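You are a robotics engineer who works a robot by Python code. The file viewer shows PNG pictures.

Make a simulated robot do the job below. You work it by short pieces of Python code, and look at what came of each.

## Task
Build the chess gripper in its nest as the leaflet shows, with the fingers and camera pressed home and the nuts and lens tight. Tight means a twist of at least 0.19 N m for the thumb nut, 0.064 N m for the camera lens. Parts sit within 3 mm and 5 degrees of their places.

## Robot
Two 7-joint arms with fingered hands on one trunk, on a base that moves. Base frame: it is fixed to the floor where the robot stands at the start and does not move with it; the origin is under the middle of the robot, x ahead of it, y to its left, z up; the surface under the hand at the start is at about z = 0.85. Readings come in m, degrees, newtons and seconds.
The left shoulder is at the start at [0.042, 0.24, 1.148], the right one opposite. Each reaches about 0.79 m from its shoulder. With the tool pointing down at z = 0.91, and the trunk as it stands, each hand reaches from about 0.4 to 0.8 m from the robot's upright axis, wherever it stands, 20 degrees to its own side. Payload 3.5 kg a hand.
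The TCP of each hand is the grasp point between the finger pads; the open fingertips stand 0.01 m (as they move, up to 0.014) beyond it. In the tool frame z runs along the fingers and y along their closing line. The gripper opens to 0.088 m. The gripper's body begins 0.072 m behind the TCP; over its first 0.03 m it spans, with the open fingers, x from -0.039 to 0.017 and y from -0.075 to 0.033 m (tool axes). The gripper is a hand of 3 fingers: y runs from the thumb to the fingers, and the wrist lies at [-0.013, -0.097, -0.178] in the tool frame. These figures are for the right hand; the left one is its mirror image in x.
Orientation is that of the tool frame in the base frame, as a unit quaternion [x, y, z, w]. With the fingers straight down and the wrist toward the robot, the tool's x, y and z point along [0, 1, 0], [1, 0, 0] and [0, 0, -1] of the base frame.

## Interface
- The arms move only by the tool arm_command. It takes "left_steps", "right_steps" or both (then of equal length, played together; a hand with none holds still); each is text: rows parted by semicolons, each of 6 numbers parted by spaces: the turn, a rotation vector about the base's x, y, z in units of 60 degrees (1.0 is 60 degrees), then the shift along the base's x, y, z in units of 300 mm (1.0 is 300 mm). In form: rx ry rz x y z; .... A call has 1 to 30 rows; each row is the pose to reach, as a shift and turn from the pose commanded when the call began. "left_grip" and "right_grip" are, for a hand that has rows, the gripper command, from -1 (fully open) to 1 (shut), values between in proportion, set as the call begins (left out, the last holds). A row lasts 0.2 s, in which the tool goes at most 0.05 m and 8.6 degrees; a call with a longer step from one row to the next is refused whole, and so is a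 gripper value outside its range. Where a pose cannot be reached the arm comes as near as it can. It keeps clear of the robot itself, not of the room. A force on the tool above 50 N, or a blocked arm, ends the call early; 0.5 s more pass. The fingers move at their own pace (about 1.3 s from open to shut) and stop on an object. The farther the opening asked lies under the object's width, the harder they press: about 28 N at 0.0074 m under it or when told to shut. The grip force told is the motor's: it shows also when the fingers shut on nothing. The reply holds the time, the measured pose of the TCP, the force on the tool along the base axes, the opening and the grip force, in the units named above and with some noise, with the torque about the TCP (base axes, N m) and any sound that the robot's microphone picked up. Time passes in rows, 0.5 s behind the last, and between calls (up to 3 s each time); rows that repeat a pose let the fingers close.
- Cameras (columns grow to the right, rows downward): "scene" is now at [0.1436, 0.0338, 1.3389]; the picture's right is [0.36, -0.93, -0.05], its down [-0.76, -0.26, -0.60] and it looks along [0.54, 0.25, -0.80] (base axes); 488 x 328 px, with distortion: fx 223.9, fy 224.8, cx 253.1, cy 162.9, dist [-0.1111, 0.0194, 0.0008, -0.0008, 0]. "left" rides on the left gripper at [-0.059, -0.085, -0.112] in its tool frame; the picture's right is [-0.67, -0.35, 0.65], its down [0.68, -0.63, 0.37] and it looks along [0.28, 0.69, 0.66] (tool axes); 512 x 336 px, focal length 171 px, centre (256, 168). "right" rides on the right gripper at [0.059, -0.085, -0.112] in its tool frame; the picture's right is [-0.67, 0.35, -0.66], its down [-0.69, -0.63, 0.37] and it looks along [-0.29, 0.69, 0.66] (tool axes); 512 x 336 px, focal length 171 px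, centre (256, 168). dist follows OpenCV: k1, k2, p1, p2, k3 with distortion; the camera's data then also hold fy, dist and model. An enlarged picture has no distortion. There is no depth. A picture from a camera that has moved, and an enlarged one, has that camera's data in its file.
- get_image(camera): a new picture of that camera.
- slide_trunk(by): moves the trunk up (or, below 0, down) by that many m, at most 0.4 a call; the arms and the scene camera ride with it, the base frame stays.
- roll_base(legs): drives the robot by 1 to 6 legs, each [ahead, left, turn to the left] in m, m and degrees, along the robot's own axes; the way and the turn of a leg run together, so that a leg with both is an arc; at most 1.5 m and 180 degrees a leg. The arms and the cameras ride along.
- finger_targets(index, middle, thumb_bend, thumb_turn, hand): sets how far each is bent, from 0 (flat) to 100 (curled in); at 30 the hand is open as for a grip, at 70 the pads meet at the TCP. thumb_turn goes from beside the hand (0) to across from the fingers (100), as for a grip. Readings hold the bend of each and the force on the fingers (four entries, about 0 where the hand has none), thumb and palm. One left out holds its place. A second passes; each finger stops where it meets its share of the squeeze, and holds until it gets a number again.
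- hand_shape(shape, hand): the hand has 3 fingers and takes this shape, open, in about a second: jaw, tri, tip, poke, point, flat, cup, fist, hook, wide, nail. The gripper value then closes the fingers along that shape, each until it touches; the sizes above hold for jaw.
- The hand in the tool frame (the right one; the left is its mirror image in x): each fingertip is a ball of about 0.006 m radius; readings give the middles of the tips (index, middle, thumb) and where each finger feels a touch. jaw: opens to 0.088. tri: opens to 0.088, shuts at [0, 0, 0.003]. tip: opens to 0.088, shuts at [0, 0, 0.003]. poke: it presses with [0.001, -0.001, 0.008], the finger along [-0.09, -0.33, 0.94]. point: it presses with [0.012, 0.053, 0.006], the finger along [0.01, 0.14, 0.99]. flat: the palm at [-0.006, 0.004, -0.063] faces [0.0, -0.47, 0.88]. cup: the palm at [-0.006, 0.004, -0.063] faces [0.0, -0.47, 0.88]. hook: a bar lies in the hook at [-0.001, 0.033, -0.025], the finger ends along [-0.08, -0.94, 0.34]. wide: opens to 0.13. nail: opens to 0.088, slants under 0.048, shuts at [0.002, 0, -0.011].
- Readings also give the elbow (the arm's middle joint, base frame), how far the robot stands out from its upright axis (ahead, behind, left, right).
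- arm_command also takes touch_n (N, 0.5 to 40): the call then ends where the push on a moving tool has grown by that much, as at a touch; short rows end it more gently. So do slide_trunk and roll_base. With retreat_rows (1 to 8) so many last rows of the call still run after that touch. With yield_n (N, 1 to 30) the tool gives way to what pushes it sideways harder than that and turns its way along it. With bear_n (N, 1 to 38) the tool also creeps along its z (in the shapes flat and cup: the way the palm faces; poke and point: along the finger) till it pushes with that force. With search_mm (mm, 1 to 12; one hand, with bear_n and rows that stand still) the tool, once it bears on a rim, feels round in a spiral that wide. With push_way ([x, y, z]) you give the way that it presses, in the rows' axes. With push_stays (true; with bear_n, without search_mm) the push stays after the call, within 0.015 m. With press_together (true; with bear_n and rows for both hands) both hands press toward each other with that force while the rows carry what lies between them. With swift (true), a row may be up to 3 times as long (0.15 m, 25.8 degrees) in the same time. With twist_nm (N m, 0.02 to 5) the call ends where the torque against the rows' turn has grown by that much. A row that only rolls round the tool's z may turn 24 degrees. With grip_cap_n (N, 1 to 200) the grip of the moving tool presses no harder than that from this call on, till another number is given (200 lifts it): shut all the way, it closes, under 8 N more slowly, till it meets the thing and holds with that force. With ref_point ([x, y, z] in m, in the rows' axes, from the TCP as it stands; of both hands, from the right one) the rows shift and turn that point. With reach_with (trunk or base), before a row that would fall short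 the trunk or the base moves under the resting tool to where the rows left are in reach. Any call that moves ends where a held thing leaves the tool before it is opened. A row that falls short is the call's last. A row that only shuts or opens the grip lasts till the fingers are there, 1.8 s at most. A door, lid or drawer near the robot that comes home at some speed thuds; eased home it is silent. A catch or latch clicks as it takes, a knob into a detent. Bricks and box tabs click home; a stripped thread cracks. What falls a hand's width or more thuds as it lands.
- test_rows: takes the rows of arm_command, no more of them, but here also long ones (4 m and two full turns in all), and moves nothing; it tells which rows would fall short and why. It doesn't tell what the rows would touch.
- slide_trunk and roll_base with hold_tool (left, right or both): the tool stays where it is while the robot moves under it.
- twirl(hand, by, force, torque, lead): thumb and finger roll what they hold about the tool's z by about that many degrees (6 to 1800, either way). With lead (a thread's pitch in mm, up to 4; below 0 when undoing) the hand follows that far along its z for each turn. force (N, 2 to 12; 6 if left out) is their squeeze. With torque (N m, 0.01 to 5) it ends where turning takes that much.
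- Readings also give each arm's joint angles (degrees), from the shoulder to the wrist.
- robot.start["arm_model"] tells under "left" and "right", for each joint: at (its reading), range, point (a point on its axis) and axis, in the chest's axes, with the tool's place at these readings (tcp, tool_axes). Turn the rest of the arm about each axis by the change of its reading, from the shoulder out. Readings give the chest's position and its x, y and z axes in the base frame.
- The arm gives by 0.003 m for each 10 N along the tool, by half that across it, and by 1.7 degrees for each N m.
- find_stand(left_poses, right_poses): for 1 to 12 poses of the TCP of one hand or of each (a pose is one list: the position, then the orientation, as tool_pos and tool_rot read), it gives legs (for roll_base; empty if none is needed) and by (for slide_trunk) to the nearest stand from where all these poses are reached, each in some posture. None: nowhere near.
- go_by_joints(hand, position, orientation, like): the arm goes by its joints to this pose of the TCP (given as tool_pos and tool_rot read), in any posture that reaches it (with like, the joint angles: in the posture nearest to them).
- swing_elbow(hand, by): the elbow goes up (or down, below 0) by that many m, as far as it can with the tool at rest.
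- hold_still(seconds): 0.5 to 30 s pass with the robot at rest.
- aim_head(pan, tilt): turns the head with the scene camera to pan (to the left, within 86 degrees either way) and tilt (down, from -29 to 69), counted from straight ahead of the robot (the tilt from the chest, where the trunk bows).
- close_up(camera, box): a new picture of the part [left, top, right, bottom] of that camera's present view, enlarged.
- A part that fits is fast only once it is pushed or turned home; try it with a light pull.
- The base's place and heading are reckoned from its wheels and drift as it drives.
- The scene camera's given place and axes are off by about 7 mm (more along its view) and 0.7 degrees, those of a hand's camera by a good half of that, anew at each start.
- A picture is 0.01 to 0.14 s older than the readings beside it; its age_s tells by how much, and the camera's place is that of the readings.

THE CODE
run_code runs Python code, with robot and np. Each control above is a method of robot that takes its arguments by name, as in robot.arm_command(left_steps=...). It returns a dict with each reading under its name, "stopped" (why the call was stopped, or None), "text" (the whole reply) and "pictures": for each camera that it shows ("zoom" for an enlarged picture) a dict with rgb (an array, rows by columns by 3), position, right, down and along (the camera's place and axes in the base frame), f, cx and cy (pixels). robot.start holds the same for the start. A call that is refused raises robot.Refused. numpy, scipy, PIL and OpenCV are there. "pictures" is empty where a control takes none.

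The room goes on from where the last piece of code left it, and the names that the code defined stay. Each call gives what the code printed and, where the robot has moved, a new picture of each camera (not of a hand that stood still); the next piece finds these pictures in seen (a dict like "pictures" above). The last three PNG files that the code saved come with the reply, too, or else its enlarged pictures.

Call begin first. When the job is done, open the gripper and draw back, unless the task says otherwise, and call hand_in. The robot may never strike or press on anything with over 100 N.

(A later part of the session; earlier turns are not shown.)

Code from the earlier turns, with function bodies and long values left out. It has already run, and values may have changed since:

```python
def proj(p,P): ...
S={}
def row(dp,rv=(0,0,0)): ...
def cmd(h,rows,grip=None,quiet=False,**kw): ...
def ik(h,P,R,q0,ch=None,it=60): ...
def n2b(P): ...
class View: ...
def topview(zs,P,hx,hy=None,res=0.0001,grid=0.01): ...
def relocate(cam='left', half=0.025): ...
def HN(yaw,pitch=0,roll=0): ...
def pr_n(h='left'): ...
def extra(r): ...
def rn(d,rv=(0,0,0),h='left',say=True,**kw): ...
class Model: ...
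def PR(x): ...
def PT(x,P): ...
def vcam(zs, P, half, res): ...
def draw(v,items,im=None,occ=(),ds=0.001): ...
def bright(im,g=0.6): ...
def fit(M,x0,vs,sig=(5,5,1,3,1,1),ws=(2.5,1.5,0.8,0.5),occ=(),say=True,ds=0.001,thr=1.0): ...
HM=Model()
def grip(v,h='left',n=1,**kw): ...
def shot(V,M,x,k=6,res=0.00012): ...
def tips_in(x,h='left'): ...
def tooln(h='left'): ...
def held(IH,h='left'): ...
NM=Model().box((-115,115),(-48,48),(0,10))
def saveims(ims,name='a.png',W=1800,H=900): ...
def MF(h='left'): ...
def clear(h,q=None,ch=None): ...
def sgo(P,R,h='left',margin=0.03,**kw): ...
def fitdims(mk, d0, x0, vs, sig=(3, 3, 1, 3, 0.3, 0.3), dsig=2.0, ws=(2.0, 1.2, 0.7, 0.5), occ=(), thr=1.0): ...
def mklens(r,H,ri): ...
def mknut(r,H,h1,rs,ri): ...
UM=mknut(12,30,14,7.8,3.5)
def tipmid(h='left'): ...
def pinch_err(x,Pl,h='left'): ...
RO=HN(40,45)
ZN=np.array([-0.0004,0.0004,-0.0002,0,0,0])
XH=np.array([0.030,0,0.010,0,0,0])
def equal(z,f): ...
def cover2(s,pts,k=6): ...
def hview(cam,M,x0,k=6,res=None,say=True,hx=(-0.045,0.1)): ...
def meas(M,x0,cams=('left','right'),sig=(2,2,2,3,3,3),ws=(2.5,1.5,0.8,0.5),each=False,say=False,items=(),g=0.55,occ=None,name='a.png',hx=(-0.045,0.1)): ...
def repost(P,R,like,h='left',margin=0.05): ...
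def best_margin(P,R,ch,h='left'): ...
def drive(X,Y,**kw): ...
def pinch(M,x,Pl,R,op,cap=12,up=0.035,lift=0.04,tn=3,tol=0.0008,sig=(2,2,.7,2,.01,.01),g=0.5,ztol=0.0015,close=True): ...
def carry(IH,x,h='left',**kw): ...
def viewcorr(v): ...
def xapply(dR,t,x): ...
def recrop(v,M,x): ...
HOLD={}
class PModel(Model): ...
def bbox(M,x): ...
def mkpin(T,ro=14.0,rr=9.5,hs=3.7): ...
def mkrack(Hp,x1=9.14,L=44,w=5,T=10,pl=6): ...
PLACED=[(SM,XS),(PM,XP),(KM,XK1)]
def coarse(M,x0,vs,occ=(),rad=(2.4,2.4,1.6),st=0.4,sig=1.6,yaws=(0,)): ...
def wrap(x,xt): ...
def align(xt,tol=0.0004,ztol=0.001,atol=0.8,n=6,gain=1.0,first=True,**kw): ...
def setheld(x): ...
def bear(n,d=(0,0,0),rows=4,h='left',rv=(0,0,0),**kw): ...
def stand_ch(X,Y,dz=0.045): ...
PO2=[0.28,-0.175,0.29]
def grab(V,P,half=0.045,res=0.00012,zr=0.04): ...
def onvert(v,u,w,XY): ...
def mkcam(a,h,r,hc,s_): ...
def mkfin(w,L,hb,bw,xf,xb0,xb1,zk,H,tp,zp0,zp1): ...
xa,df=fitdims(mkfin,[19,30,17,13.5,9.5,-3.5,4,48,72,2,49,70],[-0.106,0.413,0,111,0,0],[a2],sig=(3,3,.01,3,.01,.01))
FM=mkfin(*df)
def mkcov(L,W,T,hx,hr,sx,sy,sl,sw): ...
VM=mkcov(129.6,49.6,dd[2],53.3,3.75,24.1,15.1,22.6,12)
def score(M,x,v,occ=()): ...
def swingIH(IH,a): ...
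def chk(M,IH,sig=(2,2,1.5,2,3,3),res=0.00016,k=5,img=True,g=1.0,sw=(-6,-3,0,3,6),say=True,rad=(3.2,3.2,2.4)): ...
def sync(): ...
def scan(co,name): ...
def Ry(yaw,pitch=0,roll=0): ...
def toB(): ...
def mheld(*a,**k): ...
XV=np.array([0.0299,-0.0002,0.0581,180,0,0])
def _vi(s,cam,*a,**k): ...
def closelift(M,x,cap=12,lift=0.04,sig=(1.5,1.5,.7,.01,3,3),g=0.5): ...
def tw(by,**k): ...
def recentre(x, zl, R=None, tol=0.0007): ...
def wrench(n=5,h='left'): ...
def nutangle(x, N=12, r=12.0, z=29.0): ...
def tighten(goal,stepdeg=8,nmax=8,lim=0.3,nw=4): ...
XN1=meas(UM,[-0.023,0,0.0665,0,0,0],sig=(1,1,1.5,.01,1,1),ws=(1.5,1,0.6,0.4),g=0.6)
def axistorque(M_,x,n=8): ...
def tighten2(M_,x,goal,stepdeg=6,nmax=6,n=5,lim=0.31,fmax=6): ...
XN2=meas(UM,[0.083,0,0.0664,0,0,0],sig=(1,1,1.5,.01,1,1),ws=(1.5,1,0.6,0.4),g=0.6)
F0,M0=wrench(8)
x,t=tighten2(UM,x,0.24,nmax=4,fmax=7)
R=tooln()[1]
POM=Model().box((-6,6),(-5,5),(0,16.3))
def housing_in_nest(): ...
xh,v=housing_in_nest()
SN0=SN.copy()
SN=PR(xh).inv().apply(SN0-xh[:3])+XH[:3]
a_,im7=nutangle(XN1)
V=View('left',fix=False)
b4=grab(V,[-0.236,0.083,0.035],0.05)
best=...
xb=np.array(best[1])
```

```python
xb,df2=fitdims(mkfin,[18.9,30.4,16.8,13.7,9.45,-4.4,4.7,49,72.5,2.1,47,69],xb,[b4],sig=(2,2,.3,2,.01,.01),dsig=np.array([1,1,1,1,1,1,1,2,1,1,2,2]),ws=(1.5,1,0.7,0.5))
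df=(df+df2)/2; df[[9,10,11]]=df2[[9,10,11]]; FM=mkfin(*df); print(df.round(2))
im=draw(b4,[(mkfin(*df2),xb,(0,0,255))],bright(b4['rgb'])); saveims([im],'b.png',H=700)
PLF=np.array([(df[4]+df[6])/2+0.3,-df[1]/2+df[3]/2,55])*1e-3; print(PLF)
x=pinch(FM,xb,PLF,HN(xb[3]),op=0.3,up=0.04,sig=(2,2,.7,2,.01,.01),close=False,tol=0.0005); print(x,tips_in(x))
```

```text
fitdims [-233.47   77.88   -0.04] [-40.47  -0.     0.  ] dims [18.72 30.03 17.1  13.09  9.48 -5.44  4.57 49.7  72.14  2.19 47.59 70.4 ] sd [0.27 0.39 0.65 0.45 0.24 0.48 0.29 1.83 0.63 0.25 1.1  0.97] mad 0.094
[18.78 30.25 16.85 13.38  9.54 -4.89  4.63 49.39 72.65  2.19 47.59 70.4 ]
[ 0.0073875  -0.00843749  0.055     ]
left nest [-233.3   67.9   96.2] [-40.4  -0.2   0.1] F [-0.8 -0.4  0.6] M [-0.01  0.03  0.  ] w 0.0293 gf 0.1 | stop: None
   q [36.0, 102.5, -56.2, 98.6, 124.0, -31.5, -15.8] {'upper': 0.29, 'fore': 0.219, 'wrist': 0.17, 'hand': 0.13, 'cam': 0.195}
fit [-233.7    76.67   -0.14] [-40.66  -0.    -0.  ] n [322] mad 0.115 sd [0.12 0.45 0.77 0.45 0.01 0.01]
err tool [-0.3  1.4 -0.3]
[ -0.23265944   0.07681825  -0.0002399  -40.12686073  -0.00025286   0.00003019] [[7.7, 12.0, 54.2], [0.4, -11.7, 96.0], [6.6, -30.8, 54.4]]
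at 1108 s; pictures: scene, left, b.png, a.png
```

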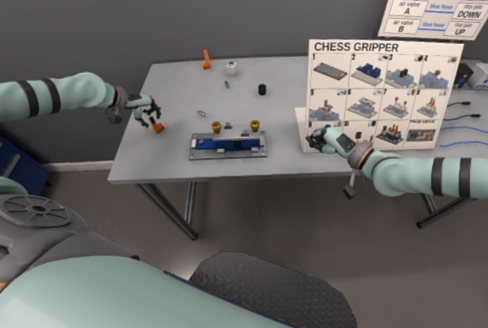

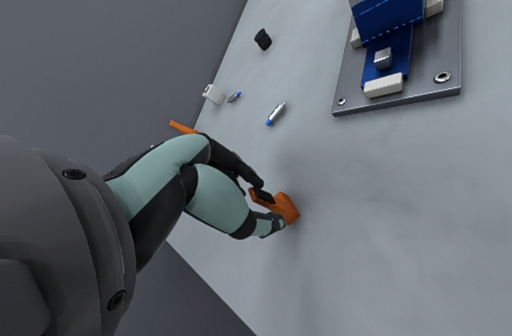

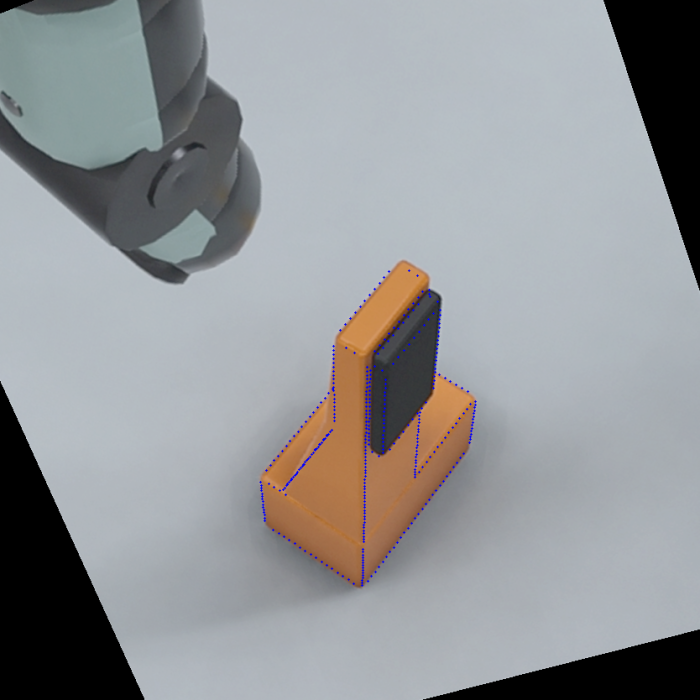

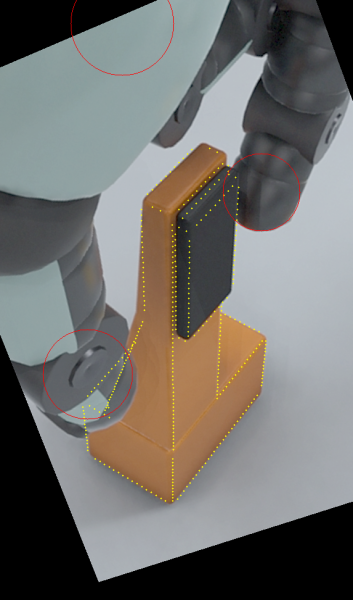

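```python
IH=closelift(FM,x,cap=14,lift=0.025,sig=(1.5,1.5,.7,5,3,3),g=0.6)
IH=chk(FM,IH,res=0.0001,k=6,g=0.6,rad=(1.6,1.6,1.6),sig=(1.5,1.5,1,5,3,3)); print(S['left_finger forces'],S['left_fingertips'])
```

```text
left nest [-233.2   66.7   57. ] [-40.4  -0.2   0.1] F [-0.2 -0.2  0.4] M [-0.01  0.   -0.01] w 0.008 gf 14.0 | stop: None
    ["left joints allow a turn about the tool's z of: [230.0, 0.0]"]
   bend [65.0, 97.0, 66.0, 100.0] ff [13.6, 0.1, 0.0, 0.0, 13.6, 0.0] tips [[0.0, 9.7, 3.5], [6.6, -2.7, -45.2], [0.0, -10.3, 2.5]]
[[0.0, 0.0071, 0.0033], None, [0.0008, -0.0071, 0.002]]
fit [-233.27   75.99   -0.24] [-40.4   -1.19   0.93] n [307] mad 0.129 sd [0.15 0.33 0.38 0.53 0.37 0.23]
left nest [-232.6   68.5   82.5] [-40.4  -0.1   0.3] F [-1.3 -0.1 -0.1] M [ 0.   -0.02 -0.01] w 0.0075 gf 14.4 | stop: None
    ["left joints allow a turn about the tool's z of: [110.0, 0.0]"]
[[-0.0012, 0.007, 0.0028], None, [-0.0001, -0.0071, 0.0025]] [-0.4  0.1  0.4]
fit [-233.86   77.     24.52] [-41.28  -1.97   0.95] n [303] mad 0.108 sd [0.15 0.4  0.59 0.51 0.33 0.21]
in hand [ 6.6  7.5 57.5]
  x [-233.8   77.1   24.3] [-41.3  -2.1   1. ] score 0.57 in hand [ 6.6  7.6 57.7] turned [ 0.1 -0.   0. ]
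[13.3, 0.0, 0.0, 0.1, 13.4, 0.0] [[-0.0006, 0.0105, 0.0026], [0.0073, -0.0022, -0.0482], [0.0, -0.0103, 0.0025]]
at 1111 s; pictures: scene, left, b.png, a.png
```

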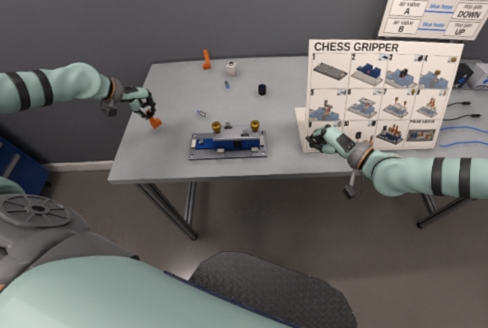

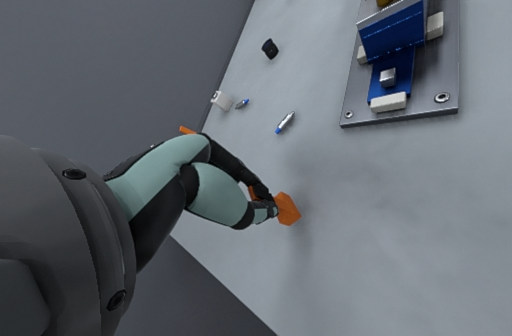

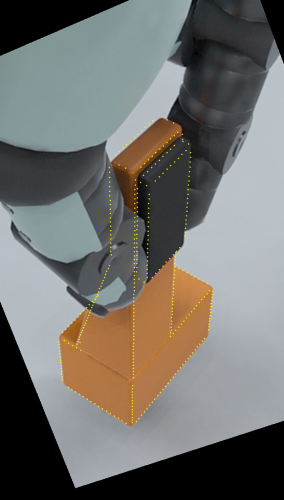

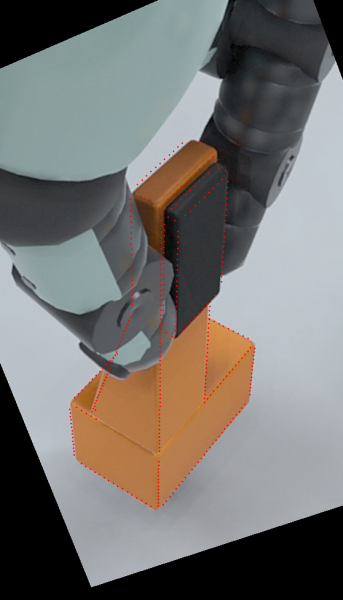

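```python
sgo([-0.20,0.06,0.17],HN(-30),step=0.015,ast=4)
sgo([-0.08,0.02,0.21],HN(-10),step=0.02,ast=4)
sgo([0.10,-0.02,0.28],HN(0),step=0.02,ast=4,hold=2)
IH=chk(FM,IH,res=0.0001,k=6,g=0.6,rad=(1.6,1.6,1.6),sig=(1.5,1.5,1,5,3,3),img=False); x=held(IH)
V=View('right',fix=False); vr=shot(V,FM,x,6,0.00012); xr=fit(FM,coarse(FM,x,[vr],(),(5,5,4),st=1,sig=6),[vr],sig=(3,3,3,3,2,2))
im=topview(V.cover(bbox(FM,xr),6),PT(xr,np.zeros(3)),0.02,0.022,res=0.00006,grid=0.005)
saveims([draw(vr,[(FM,xr,(0,0,255))],bright(vr['rgb'],0.5)),bright(im,0.5)])
```

```text
left nest [-199.5   60.3  170.4] [-30.2  -0.2  -0.1] F [-0.1 -0.2 -0.6] M [ 0.02 -0.01 -0.01] w 0.0075 gf 14.0 | stop: None
   q [43.4, 108.6, -52.7, 109.7, 106.3, -40.2, 21.8] {'upper': 0.291, 'fore': 0.292, 'wrist': 0.242, 'hand': 0.201, 'cam': 0.268}
left nest [-78.5  23.1 211.2] [-9.9  0.1  0.1] F [ 0.6  1.3 -0.3] M [ 0.01 -0.01  0.  ] w 0.0074 gf 13.8 | stop: None
   q [62.3, 94.0, -51.7, 127.3, 88.8, -83.0, 92.4] {'upper': 0.294, 'fore': 0.332, 'wrist': 0.282, 'hand': 0.243, 'cam': 0.302}
left nest [100.2 -21.4 277.3] [-0.1  0.2 -0. ] F [-0.6 -0.1 -0.4] M [-0.02  0.01  0.02] w 0.0074 gf 13.6 | stop: None
   q [97.5, 59.6, -68.3, 117.6, 111.6, -122.7, 139.7] {'upper': 0.306, 'fore': 0.279, 'wrist': 0.225, 'hand': 0.158, 'cam': 0.253}
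  x [ 95.5 -15.5 220.8] [-0.6 -2.5 -1.3] score 0.56 in hand [ 5.9  7.1 57.8] turned [ 0.3 -0.4 -0.3]
fit [ 95.83 -16.86 219.81] [-0.58 -1.51 -0.86] n [344] mad 0.131 sd [0.75 0.82 0.57 0.69 0.41 0.38]
at 1118 s; pictures: scene, left, a.png
```

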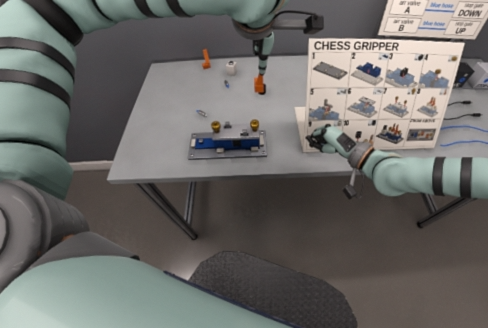

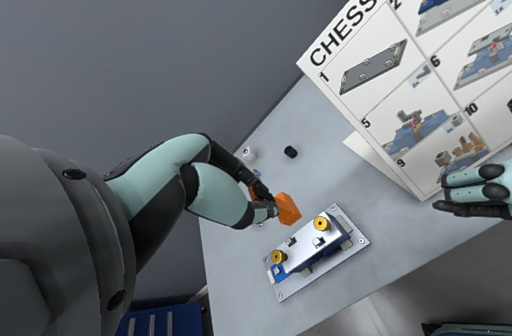

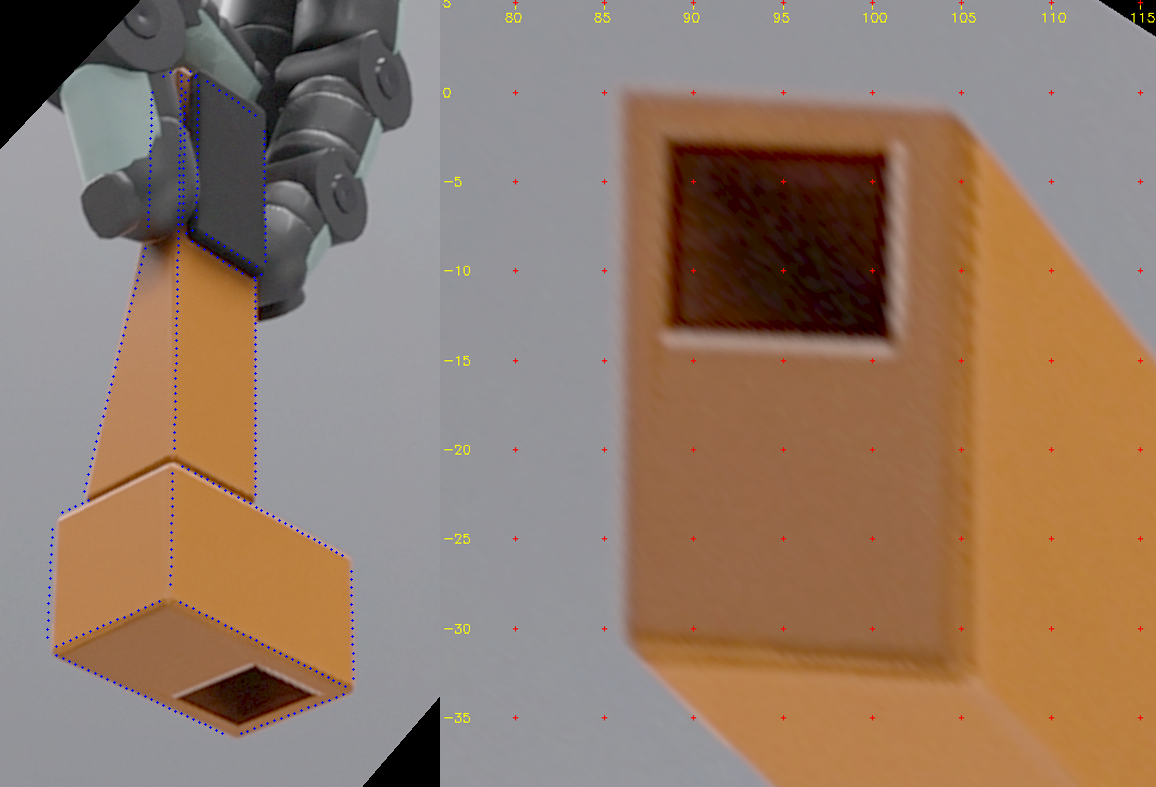

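```python
HOLD.update(M=FM,IH=IH)
TF1=np.array([0.0065,0.0083,0.0848,0,0,0])
carry(IH,TF1+[0,0,0.04,0,0,0],step=0.015,ast=3); carry(IH,TF1+[0,0,0.006,0,0,0],step=0.006,hold=2,touch_n=2)
KF=dict(g=0.7,sig=(1.5,1.5,1.5,4,2,2),ws=(1.5,1.0,0.6,0.4),yaws=(-4,-2,0,2,4))
x=mheld(each=True,say=True,**KF)
```

```text
left nest [  9.6  -1.1 182.6] [0.6 2.  1.1] F [-0.4 -0.2 -0.7] M [ 0.03 -0.01  0.01] w 0.0074 gf 14.2 | stop: None
   q [75.9, 72.5, -65.7, 128.6, 89.2, -111.5, 131.0] {'upper': 0.297, 'fore': 0.268, 'wrist': 0.232, 'hand': 0.195, 'cam': 0.226}
left nest [ 15.9  -2.6 147.4] [0.6 3.  1.1] F [0.8 0.6 1. ] M [ 0.02 -0.01 -0.01] w 0.0074 gf 14.1 | stop: None
   q [71.9, 69.5, -67.9, 128.1, 81.8, -110.3, 132.9] {'upper': 0.293, 'fore': 0.253, 'wrist': 0.217, 'hand': 0.181, 'cam': 0.209}
  left n 4 housing at [ 0.07 -0.02 -0.11] [-0.06  0.03 -0.01]
  right n 0 housing at [-1.78  1.76 -1.35] [-0.1   0.03 -0.01]
guess [ 8.82  7.6  90.8 ] [ 0.23  0.38 -0.05] coarse [ 0.4 -0.4  0. ] -2.0
fit [ 9.05  7.45 90.7 ] [ 0.3   0.48 -0.29] n [304] mad 0.103 sd [0.33 0.52 0.86 0.54 0.45 0.24]
fit [ 9.77  6.87 90.89] [-2.08  1.37  0.48] n [322] mad 0.108 sd [0.92 0.73 0.11 1.   0.43 0.56]
fit [ 9.14  7.15 91.06] [-0.31  0.84 -0.1 ] n [289, 307] mad 0.098 sd [0.15 0.18 0.1  0.49 0.26 0.21]
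at 1122 s; pictures: scene, left, a.png
```

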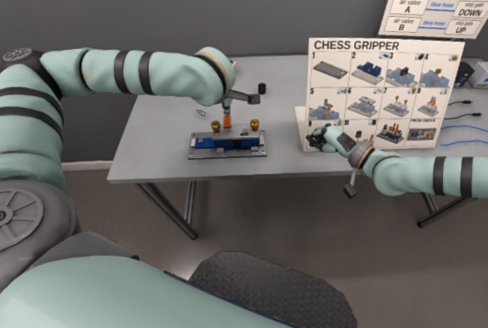

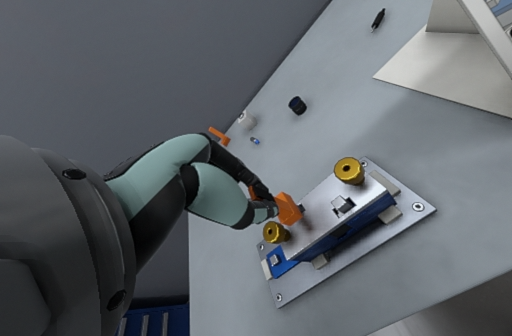

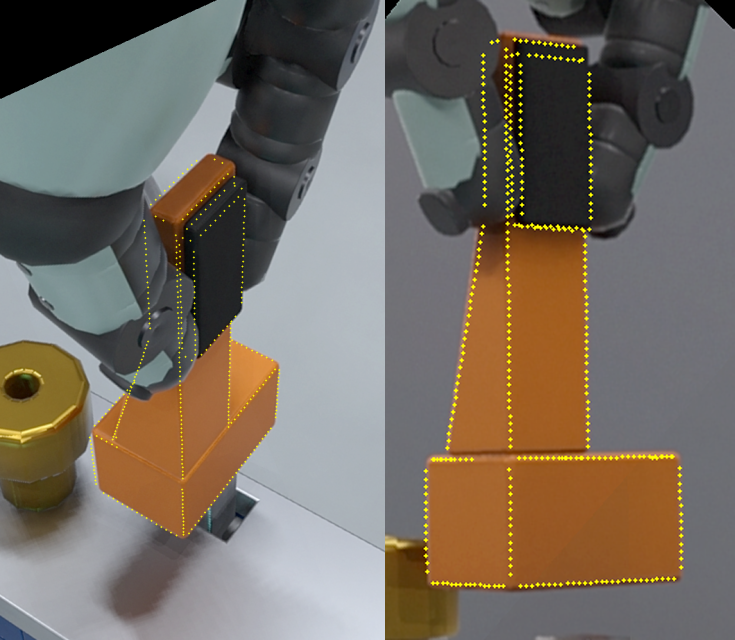

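```python
xx,df3=fitdims(mkfin,df+np.array([0,0,0.2,0,0,0,0,0,1,0,0,1.5]),x,LASTV,sig=(1,1,1,2,1,1),dsig=np.array([.5,.5,.5,.5,.5,.7,.5,2,1.5,.5,1.5,1.5]),ws=(1.2,0.8,0.5,0.4),occ=[(HM,XH)]+PLACED)
df=df3; FM=mkfin(*df); HOLD['M']=FM; x=mheld(**KF)
x=align(TF1,tol=0.0005,ztol=0.001,atol=0.9,n=6,**KF)
```

```text
fitdims [ 9.24  7.07 90.95] [-0.15  0.76  0.22] dims [18.53 30.1  17.46 13.11  9.38 -5.02  4.68 49.75 73.08  2.15 47.78 72.53] sd [0.27 0.26 0.23 0.2  0.25 0.37 0.32 1.76 0.32 0.17 0.3  0.33] mad 0.077
fit [ 9.27  7.04 90.97] [0.12 0.82 0.19] n [313, 321] mad 0.075 sd [0.13 0.17 0.09 0.47 0.23 0.16]
fit [ 7.03  8.92 84.88] [0.01 0.36 0.19] n [314, 327] mad 0.078 sd [0.13 0.17 0.09 0.47 0.22 0.17]
fit [ 6.77  7.88 85.07] [ 5.36  0.82 -0.62] n [317, 356] mad 0.08 sd [0.14 0.17 0.08 0.45 0.23 0.17]
fit [ 6.69  8.63 84.37] [ 2.17  0.48 -0.19] n [314, 338] mad 0.081 sd [0.13 0.17 0.09 0.43 0.23 0.16]
fit [ 6.51  8.74 84.83] [-0.27  0.03  0.26] n [324, 334] mad 0.079 sd [0.13 0.17 0.09 0.44 0.23 0.16]
F [ 0.1 -0.1 -0.5]
at 1126 s; pictures: scene, left, a.png
```

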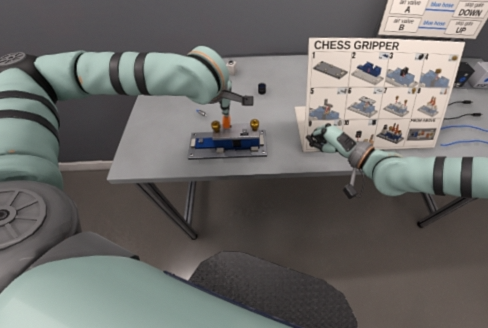

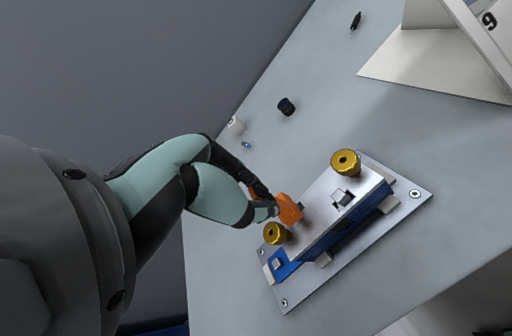

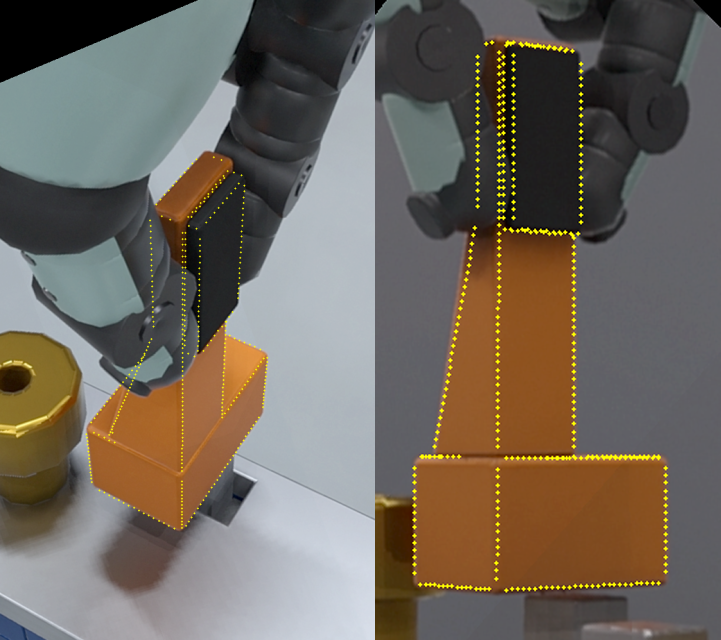

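```python
r=bear(1.5,rows=10,d=(0,-0.0002,0)); pr_n(); extra(r); print(MF())
x=mheld(**KF)
```

```text
left nest [ 10.7   0.1 140.1] [-4.8  1.5  1.7] F [-0.3 -0.3  1.3] M [ 0.   -0.02  0.  ] w 0.0072 gf 14.2 | stop: None
    ["left joints allow a turn about the tool's z of: [160.0, -30.0]"]
[ 0.2 -0.2  1.3]
fit [ 5.7  10.03 83.71] [-6.68  1.2   0.97] n [323, 328] mad 0.075 sd [0.12 0.15 0.09 0.46 0.21 0.16]
at 1128 s; pictures: scene, a.png
```

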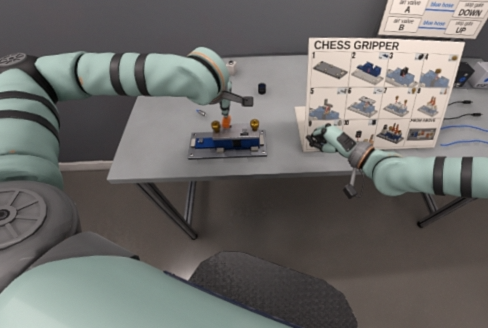

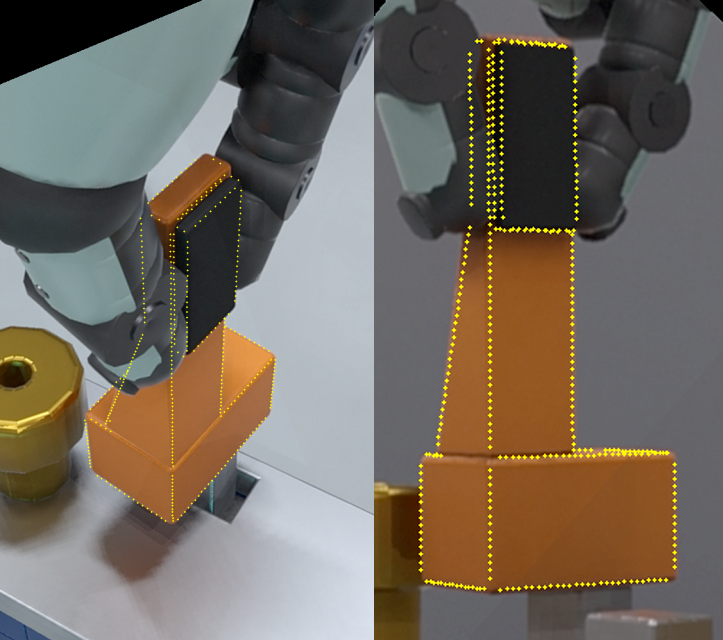

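```python
rn([0,0,0.003],step=0.002,hold=1,say=False); grip(1,n=2,grip_cap_n=20); x=mheld(**KF)
TF1[2]=0.0858
x=align(TF1,tol=0.0004,ztol=0.0008,atol=1.5,n=6,**KF)
r=bear(1.5,rows=8); pr_n(); print(MF())
x=mheld(**KF)
```

```text
left nest [ 12.4   1.5 142.4] [-4.8  1.5  1.7] F [ 0.4 -0.3  0. ] M [-0.02  0.01 -0.01] w 0.0071 gf 20.1 | stop: None
    ["left joints allow a turn about the tool's z of: [160.0, -30.0]"]
   bend [66.0, 100.0, 67.0, 100.0] ff [20.2, 0.0, 0.1, 0.1, 20.3, 0.0] tips [[-1.1, 10.4, 3.3], [7.3, -2.2, -48.2], [0.4, -10.2, 1.7]]
fit [ 6.57  9.37 86.08] [-6.48  0.5   0.92] n [327, 332] mad 0.082 sd [0.13 0.16 0.09 0.47 0.22 0.16]
fit [ 6.79  8.2  85.22] [-1.02 -0.21 -0.03] n [324, 380] mad 0.083 sd [0.13 0.16 0.07 0.46 0.21 0.16]
F [ 0.7  0.2 -0.1]
left nest [ 12.5  -0.8 136.8] [1.7 1.6 0.8] F [ 0.7 -0.4  0.2] M [0.   0.   0.01] w 0.0066 gf 20.1 | stop: None
[ 0.3  0.1 -0.2]
fit [ 7.01  7.87 81.14] [ 1.44  0.06 -0.27] n [315, 333] mad 0.077 sd [0.13 0.16 0.09 0.45 0.22 0.16]
at 1133 s; pictures: scene, left, a.png
```

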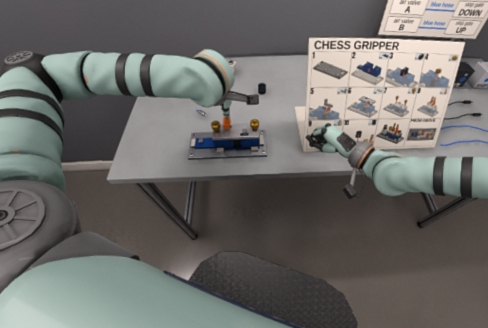

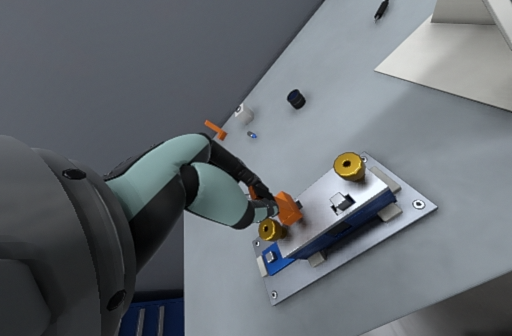

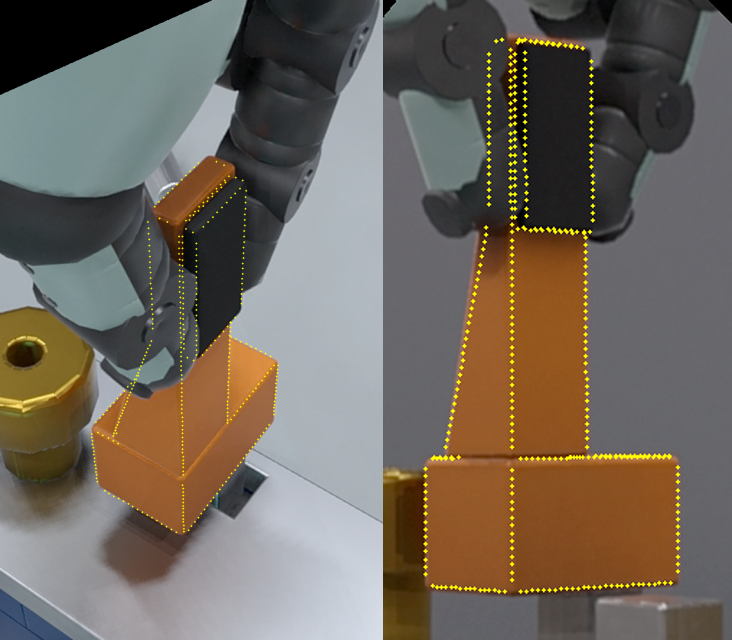

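```python
for n_,rows_ in((2,14),(2.5,10)):
    r=bear(n_,rows=rows_); pr_n(); print(MF(),r.get('sound'))
    x=mheld(**KF)
```

```text
left nest [ 13.    0.7 126.8] [1.7 1.6 0.8] F [ 0.4 -0.1 -1.3] M [-0.02 -0.02  0.04] w 0.0066 gf 20.1 | stop: None
[ 0.   0.1 -0.1] None
fit [ 6.95  7.78 71.21] [ 1.39 -0.1  -0.1 ] n [315, 298] mad 0.074 sd [0.14 0.16 0.1  0.46 0.22 0.17]
left nest [ 13.7  -0.9 124.9] [1.8 1.6 0.8] F [-0.1  0.7  2.2] M [ 0.02 -0.01 -0.01] w 0.0066 gf 19.9 | stop: None
[ 0.2 -0.1  1.9] None
fit [ 6.59  7.88 69.2 ] [1.33 0.08 0.19] n [308, 284] mad 0.069 sd [0.13 0.16 0.09 0.47 0.23 0.16]
at 1138 s; pictures: scene, left, a.png
```

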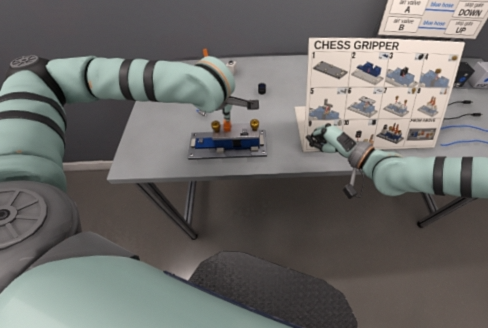

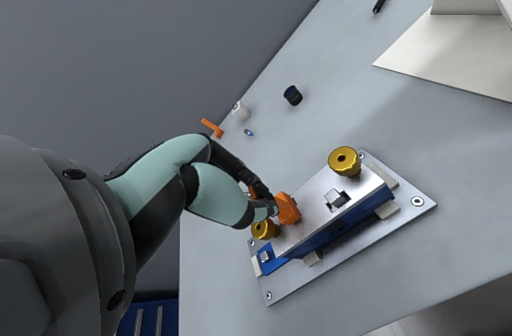

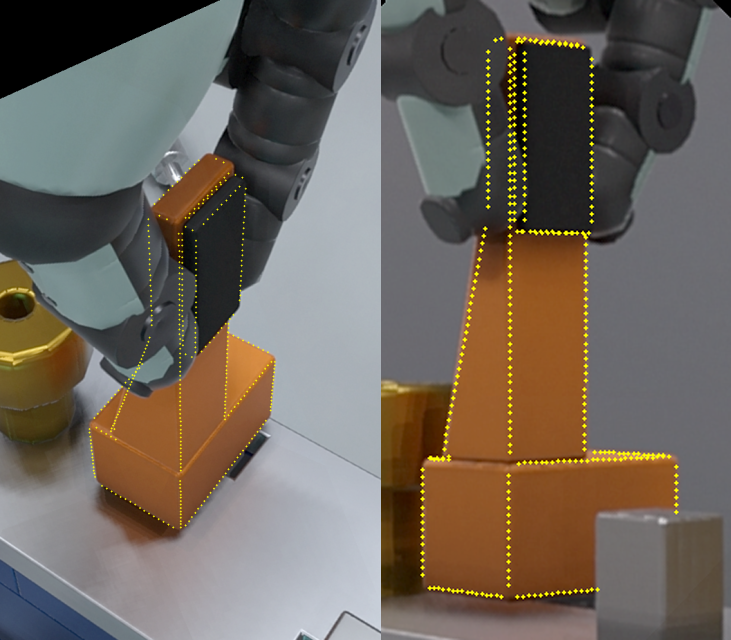

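```python
grip(1,n=2,grip_cap_n=200)
for n_ in(6,10,14):
    r=bear(n_,rows=8); print(n_,MF(),r.get('sound'),r['stopped']); extra(r)
    x=mheld(**KF); print('   in hand',(HOLD['IH'][0]*1e3).round(1))
```

```text
left nest [ 13.8  -0.9 124.8] [1.7 1.6 0.7] F [-0.6  0.9  2.3] M [ 0.02  0.02 -0.01] w 0.0066 gf 27.8 | stop: None
    ["left joints allow a turn about the tool's z of: [170.0, -30.0]"]
   bend [66.0, 100.0, 67.0, 100.0] ff [26.4, 0.1, 0.2, 0.1, 26.6, 0.0] tips [[-1.1, 10.4, 3.3], [7.3, -2.2, -48.2], [-0.1, -9.6, 2.3]]
6 [ 0.4 -0.8  5.3] None None
    ["left joints allow a turn about the tool's z of: [180.0, -30.0]"]
fit [ 6.52  7.81 69.15] [1.53 0.65 0.05] n [305, 306] mad 0.078 sd [0.13 0.17 0.09 0.46 0.22 0.16]
   in hand [ 5.7  7.3 56.6]
10 [ 0.1 -1.5  9.2] None None
    ["left joints allow a turn about the tool's z of: [180.0, -30.0]"]
fit [ 6.52  7.66 69.07] [1.44 1.26 0.13] n [303, 300] mad 0.064 sd [0.13 0.17 0.09 0.47 0.21 0.16]
   in hand [ 5.9  7.8 56.3]
14 [-0.5 -2.1 12.8] None None
    ["left joints allow a turn about the tool's z of: [180.0, -30.0]"]
fit [ 6.55  7.89 69.04] [1.7  1.28 0.18] n [302, 294] mad 0.075 sd [0.13 0.17 0.09 0.48 0.22 0.16]
   in hand [ 6.1  7.6 55.9]
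at 1144 s; pictures: scene, a.png
```

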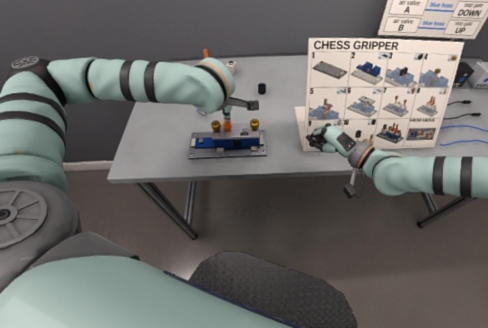

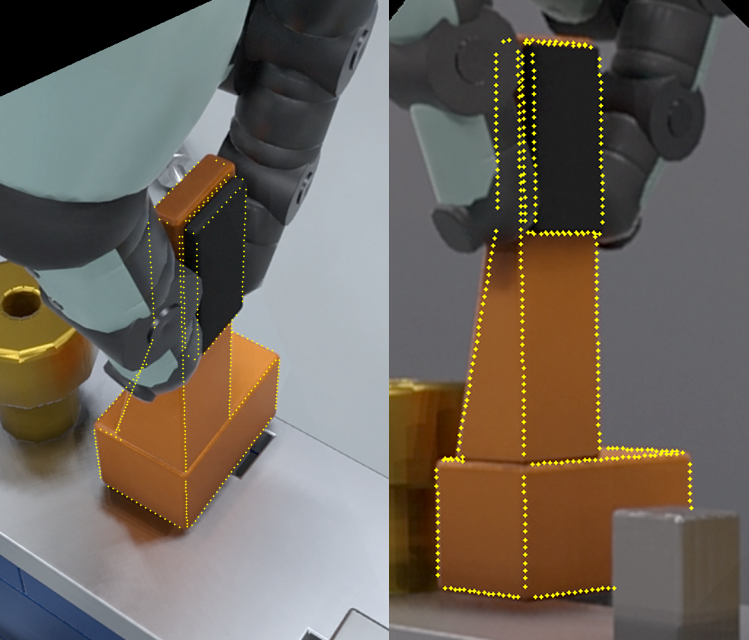

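```python
r=bear(1,rows=8); print(MF()); x=mheld(**KF)
def pull(n=2.5,rows=8):
    r=cmd('left',[row([0,0,0])]*rows,quiet=True,bear_n=n,push_way=[0,0,1]); print('pull',MF(),r.get('sound'),r['stopped']); return r
pull(2.5,5); x=mheld(**KF)
```

```text
[ 0.1 -0.7  3.3]
fit [ 6.36  7.7  69.19] [1.94 0.43 0.22] n [304, 306] mad 0.064 sd [0.14 0.16 0.09 0.47 0.21 0.16]
pull [-0.   0.5 -1.9] None None
fit [ 6.17  7.8  70.2 ] [-0.59  0.29  0.62] n [303, 301] mad 0.085 sd [0.14 0.16 0.1  0.47 0.22 0.17]
at 1147 s; pictures: scene, a.png
```

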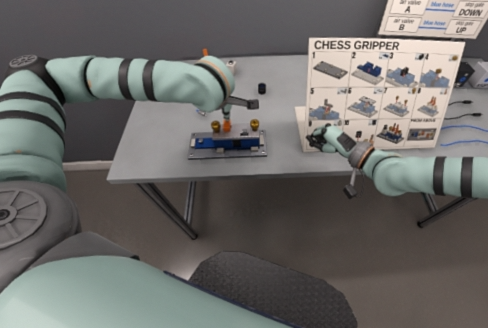

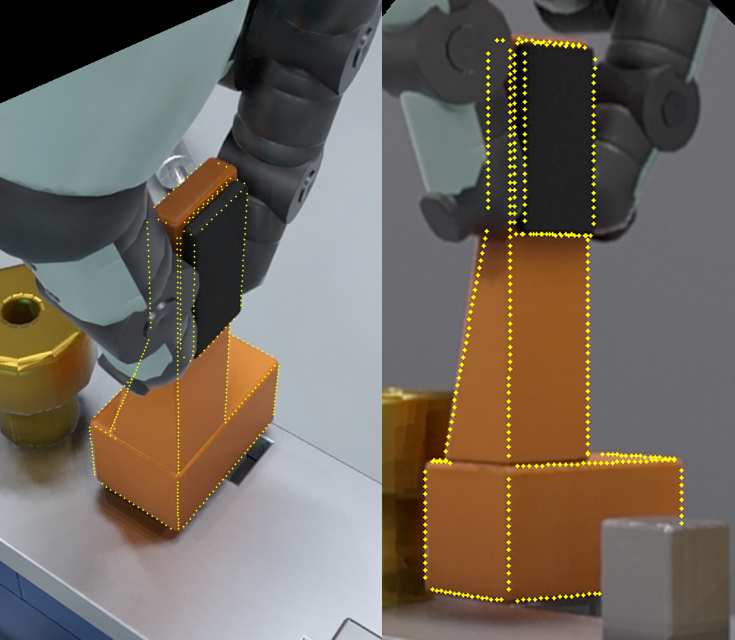

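```python
pull(3,10); x=mheld(say=True,**KF)
pull(3,8); x=mheld(**KF)
```

```text
pull [-0.1  0.6 -3.1] None None
  left n 4 housing at [ 0.06  0.02 -0.12] [-0.03  0.03 -0.01]
  right n 0 housing at [-2.    1.54 -0.16] [-0.01  0.   -0.05]
fit [ 6.13  7.59 70.32] [-0.38 -0.19  0.57] n [302, 307] mad 0.086 sd [0.14 0.16 0.1  0.48 0.22 0.17]
pull [ 0.1  0.7 -3.1] None None
fit [ 6.04  7.58 70.22] [-0.38 -0.48  0.4 ] n [301, 302] mad 0.083 sd [0.14 0.16 0.1  0.47 0.22 0.17]
at 1151 s; pictures: scene, a.png
```

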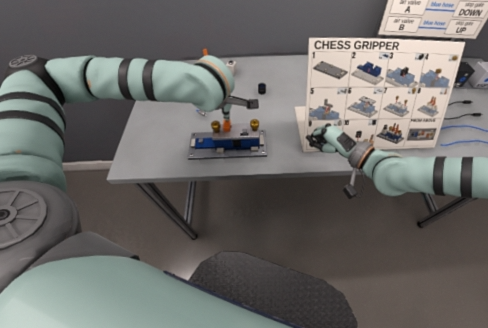

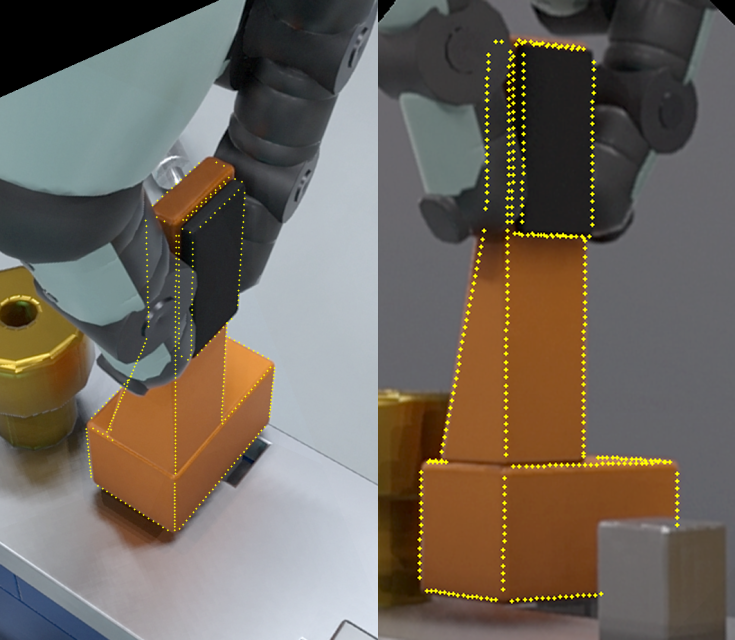

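```python
r=bear(6,rows=5); r=bear(18,rows=8); print(MF(),r.get('sound')); x=mheld(**KF); print('   in hand',(HOLD['IH'][0]*1e3).round(1))
r=bear(1,rows=12); print(MF())
grip(0.3,n=3); rn([0,0,0.045],step=0.005,touch_n=3)
XF1=meas(FM,[0.0065,0.0078,0.0692,0,0,0],g=0.7,ws=(1.5,1,0.6,0.4))
```

```text
[-2.5 -2.6 15.8] None
fit [ 6.02  7.54 69.06] [-0.34  1.25  0.34] n [296, 291] mad 0.067 sd [0.13 0.16 0.09 0.47 0.21 0.16]
   in hand [ 6.3  7.8 55.4]
[-0.6 -0.6  2.9]
left nest [ 12.2  -0.3 125.5] [1.6 1.5 0.7] F [-0.9  0.  -0.2] M [-0.04  0.01 -0.02] w 0.0302 gf 0.0 | stop: None
    ["left joints allow a turn about the tool's z of: [170.0, -30.0]"]
   bend [56.0, 93.0, 56.0, 100.0] ff [0.0, 0.0, 0.1, 0.0, 0.0, 0.1] tips [[0.2, 21.0, 3.5], [7.4, -3.4, -40.1], [0.5, -23.3, 3.6]]
left nest [ 12.3  -0.2 168.9] [1.6 1.5 0.7] F [-0.6 -1.   0.1] M [-0.03  0.02 -0.03] w 0.0302 gf 0.1 | stop: None
    ["left joints allow a turn about the tool's z of: [160.0, -30.0]"]
fit [ 6.16  7.8  69.25] [-0.49  0.05  0.3 ] n [342, 335] mad 0.085 sd [0.13 0.16 0.09 0.45 0.2  0.15]
at 1161 s; pictures: scene, left, a.png
```

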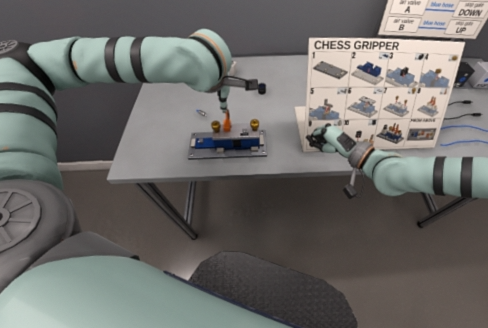

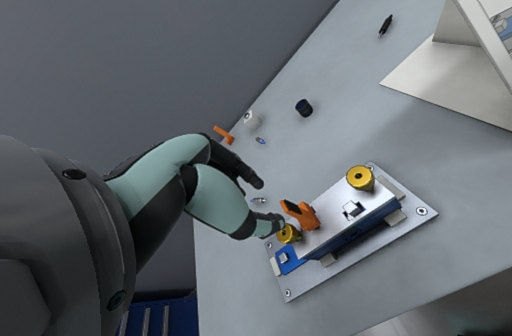

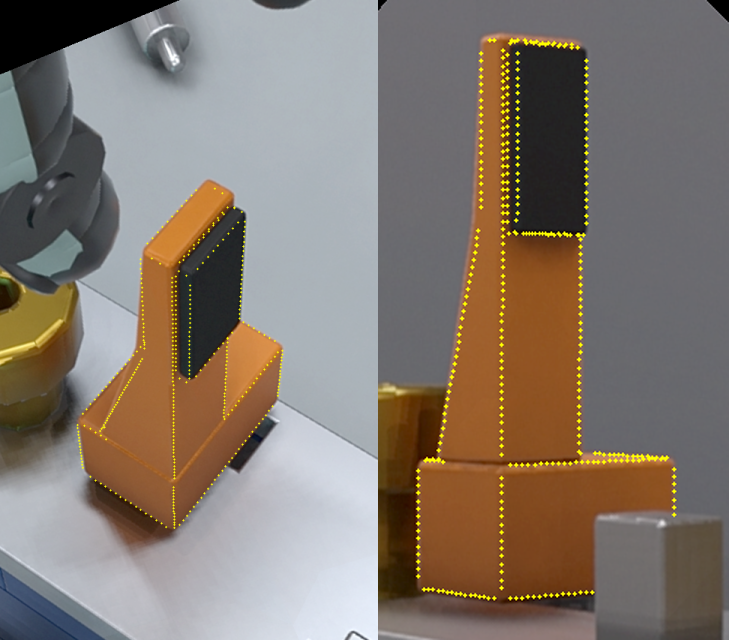

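```python
PLACED.append((FM,XF1))
def toA():
    sgo([0.24,-0.09,0.15],RO,h='right',step=0.03,margin=0.02); sgo(PO2,RO,h='right',step=0.03)
    drive(-0.035,-0.45); drive(-0.035,-0.33); print(clear('right'),clear('left'))
    relocate('scene',half=0.02)
sgo([0.012,0.0,0.22],HN(0),step=0.02); sgo([0.03,0.0,0.225],HN(-20),step=0.02)
toA()
for y in(-69,-60):
    for z in (0.058,0.1,0.14): 
        q,ok=ik('left',n2b([-0.1,0.423,z]),HN(y),[54.7, 61.7, -37.1, 74.1, 101.2, -70.9, 6.5]); print(y,z,ok,q.round(0),clear('left',q))
```

```text
left nest [ 11.2  -0.  218.3] [ 0.5 -0.   0.3] F [ 0.3  0.2 -0.1] M [-0.01 -0.02  0.  ] w 0.0302 gf 0.1 | stop: None
   q [80.2, 74.2, -63.0, 126.5, 97.5, -111.9, 127.8] {'upper': 0.299, 'fore': 0.278, 'wrist': 0.24, 'hand': 0.198, 'cam': 0.238}
left nest [ 30.9  -1.  227.5] [-20.4  -0.2  -0.4] F [ 0.9 -0.5  0. ] M [ 0.02 -0.02 -0.01] w 0.0302 gf 0.1 | stop: None
   q [74.1, 75.6, -54.8, 125.3, 92.9, -96.2, 98.5] {'upper': 0.297, 'fore': 0.286, 'wrist': 0.239, 'hand': 0.178, 'cam': 0.264}
right nest [239.6 -88.6 150.3] [40.2 45.  -0.1] F [ 0.5 -0.1  0.2] M [-0.01  0.    0.  ] w 0.0805 gf 0.0 | stop: None
   q [89.1, 58.2, -108.5, 116.1, 103.8, 35.7, -36.6] {'upper': 0.301, 'fore': 0.151, 'wrist': 0.148, 'hand': 0.14, 'cam': 0.149}
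right nest [ 280.4 -175.9  290.9] [40.6 44.9 -0.4] F [-0.7  0.2 -0.1] M [0.04 0.03 0.  ] w 0.0805 gf 0.0 | stop: None
   q [106.1, 87.5, -108.1, 138.6, 109.5, 19.3, -24.4] {'upper': 0.31, 'fore': 0.292, 'wrist': 0.289, 'hand': 0.284, 'cam': 0.29}
robot [-0.034 -0.453] [-0.1752, 0.0385, 0.1] stop: None
robot [-0.035 -0.326] [-0.058, 0.0852, 0.2] stop: None
{'upper': 0.31, 'fore': 0.191, 'wrist': 0.151, 'hand': 0.122, 'cam': 0.211} {'upper': 0.3, 'fore': 0.301, 'wrist': 0.278, 'hand': 0.236, 'cam': 0.249}
nest moved [-0.5  2.7  0. ] -0.21 n 3 scale 0.9998 {'p': array([0.26110403, 0.17267555, 0.8502    ]), 'a': np.float64(-68.96731703950638)}
-69 0.058 False [ 76.  32. -32.   5. 111. -78. -53.] {'upper': 0.246, 'fore': 0.037, 'wrist': 0.03, 'hand': 0.036, 'cam': 0.103}
-69 0.1 False [ 80.  34. -32.   5. 111. -82. -49.] {'upper': 0.271, 'fore': 0.029, 'wrist': 0.022, 'hand': 0.028, 'cam': 0.095}
-69 0.14 False [ 83.  36. -34.   5. 113. -85. -45.] {'upper': 0.29, 'fore': 0.024, 'wrist': 0.016, 'hand': 0.021, 'cam': 0.09}
-60 0.058 False [ 73.  34. -36.  11. 110. -70. -43.] {'upper': 0.238, 'fore': 0.036, 'wrist': 0.022, 'hand': 0.015, 'cam': 0.095}
-60 0.1 True [ 72.  39. -35.  24. 108. -75. -32.] {'upper': 0.242, 'fore': 0.032, 'wrist': 0.019, 'hand': 0.012, 'cam': 0.092}
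-60 0.14 True [ 74.  43. -36.  30. 109. -79. -25.] {'upper': 0.256, 'fore': 0.032, 'wrist': 0.019, 'hand': 0.012, 'cam': 0.092}
at 1170 s; pictures: scene, right, left, 4863_zoom.png, 4864_zoom.png, 4865_zoom.png
```

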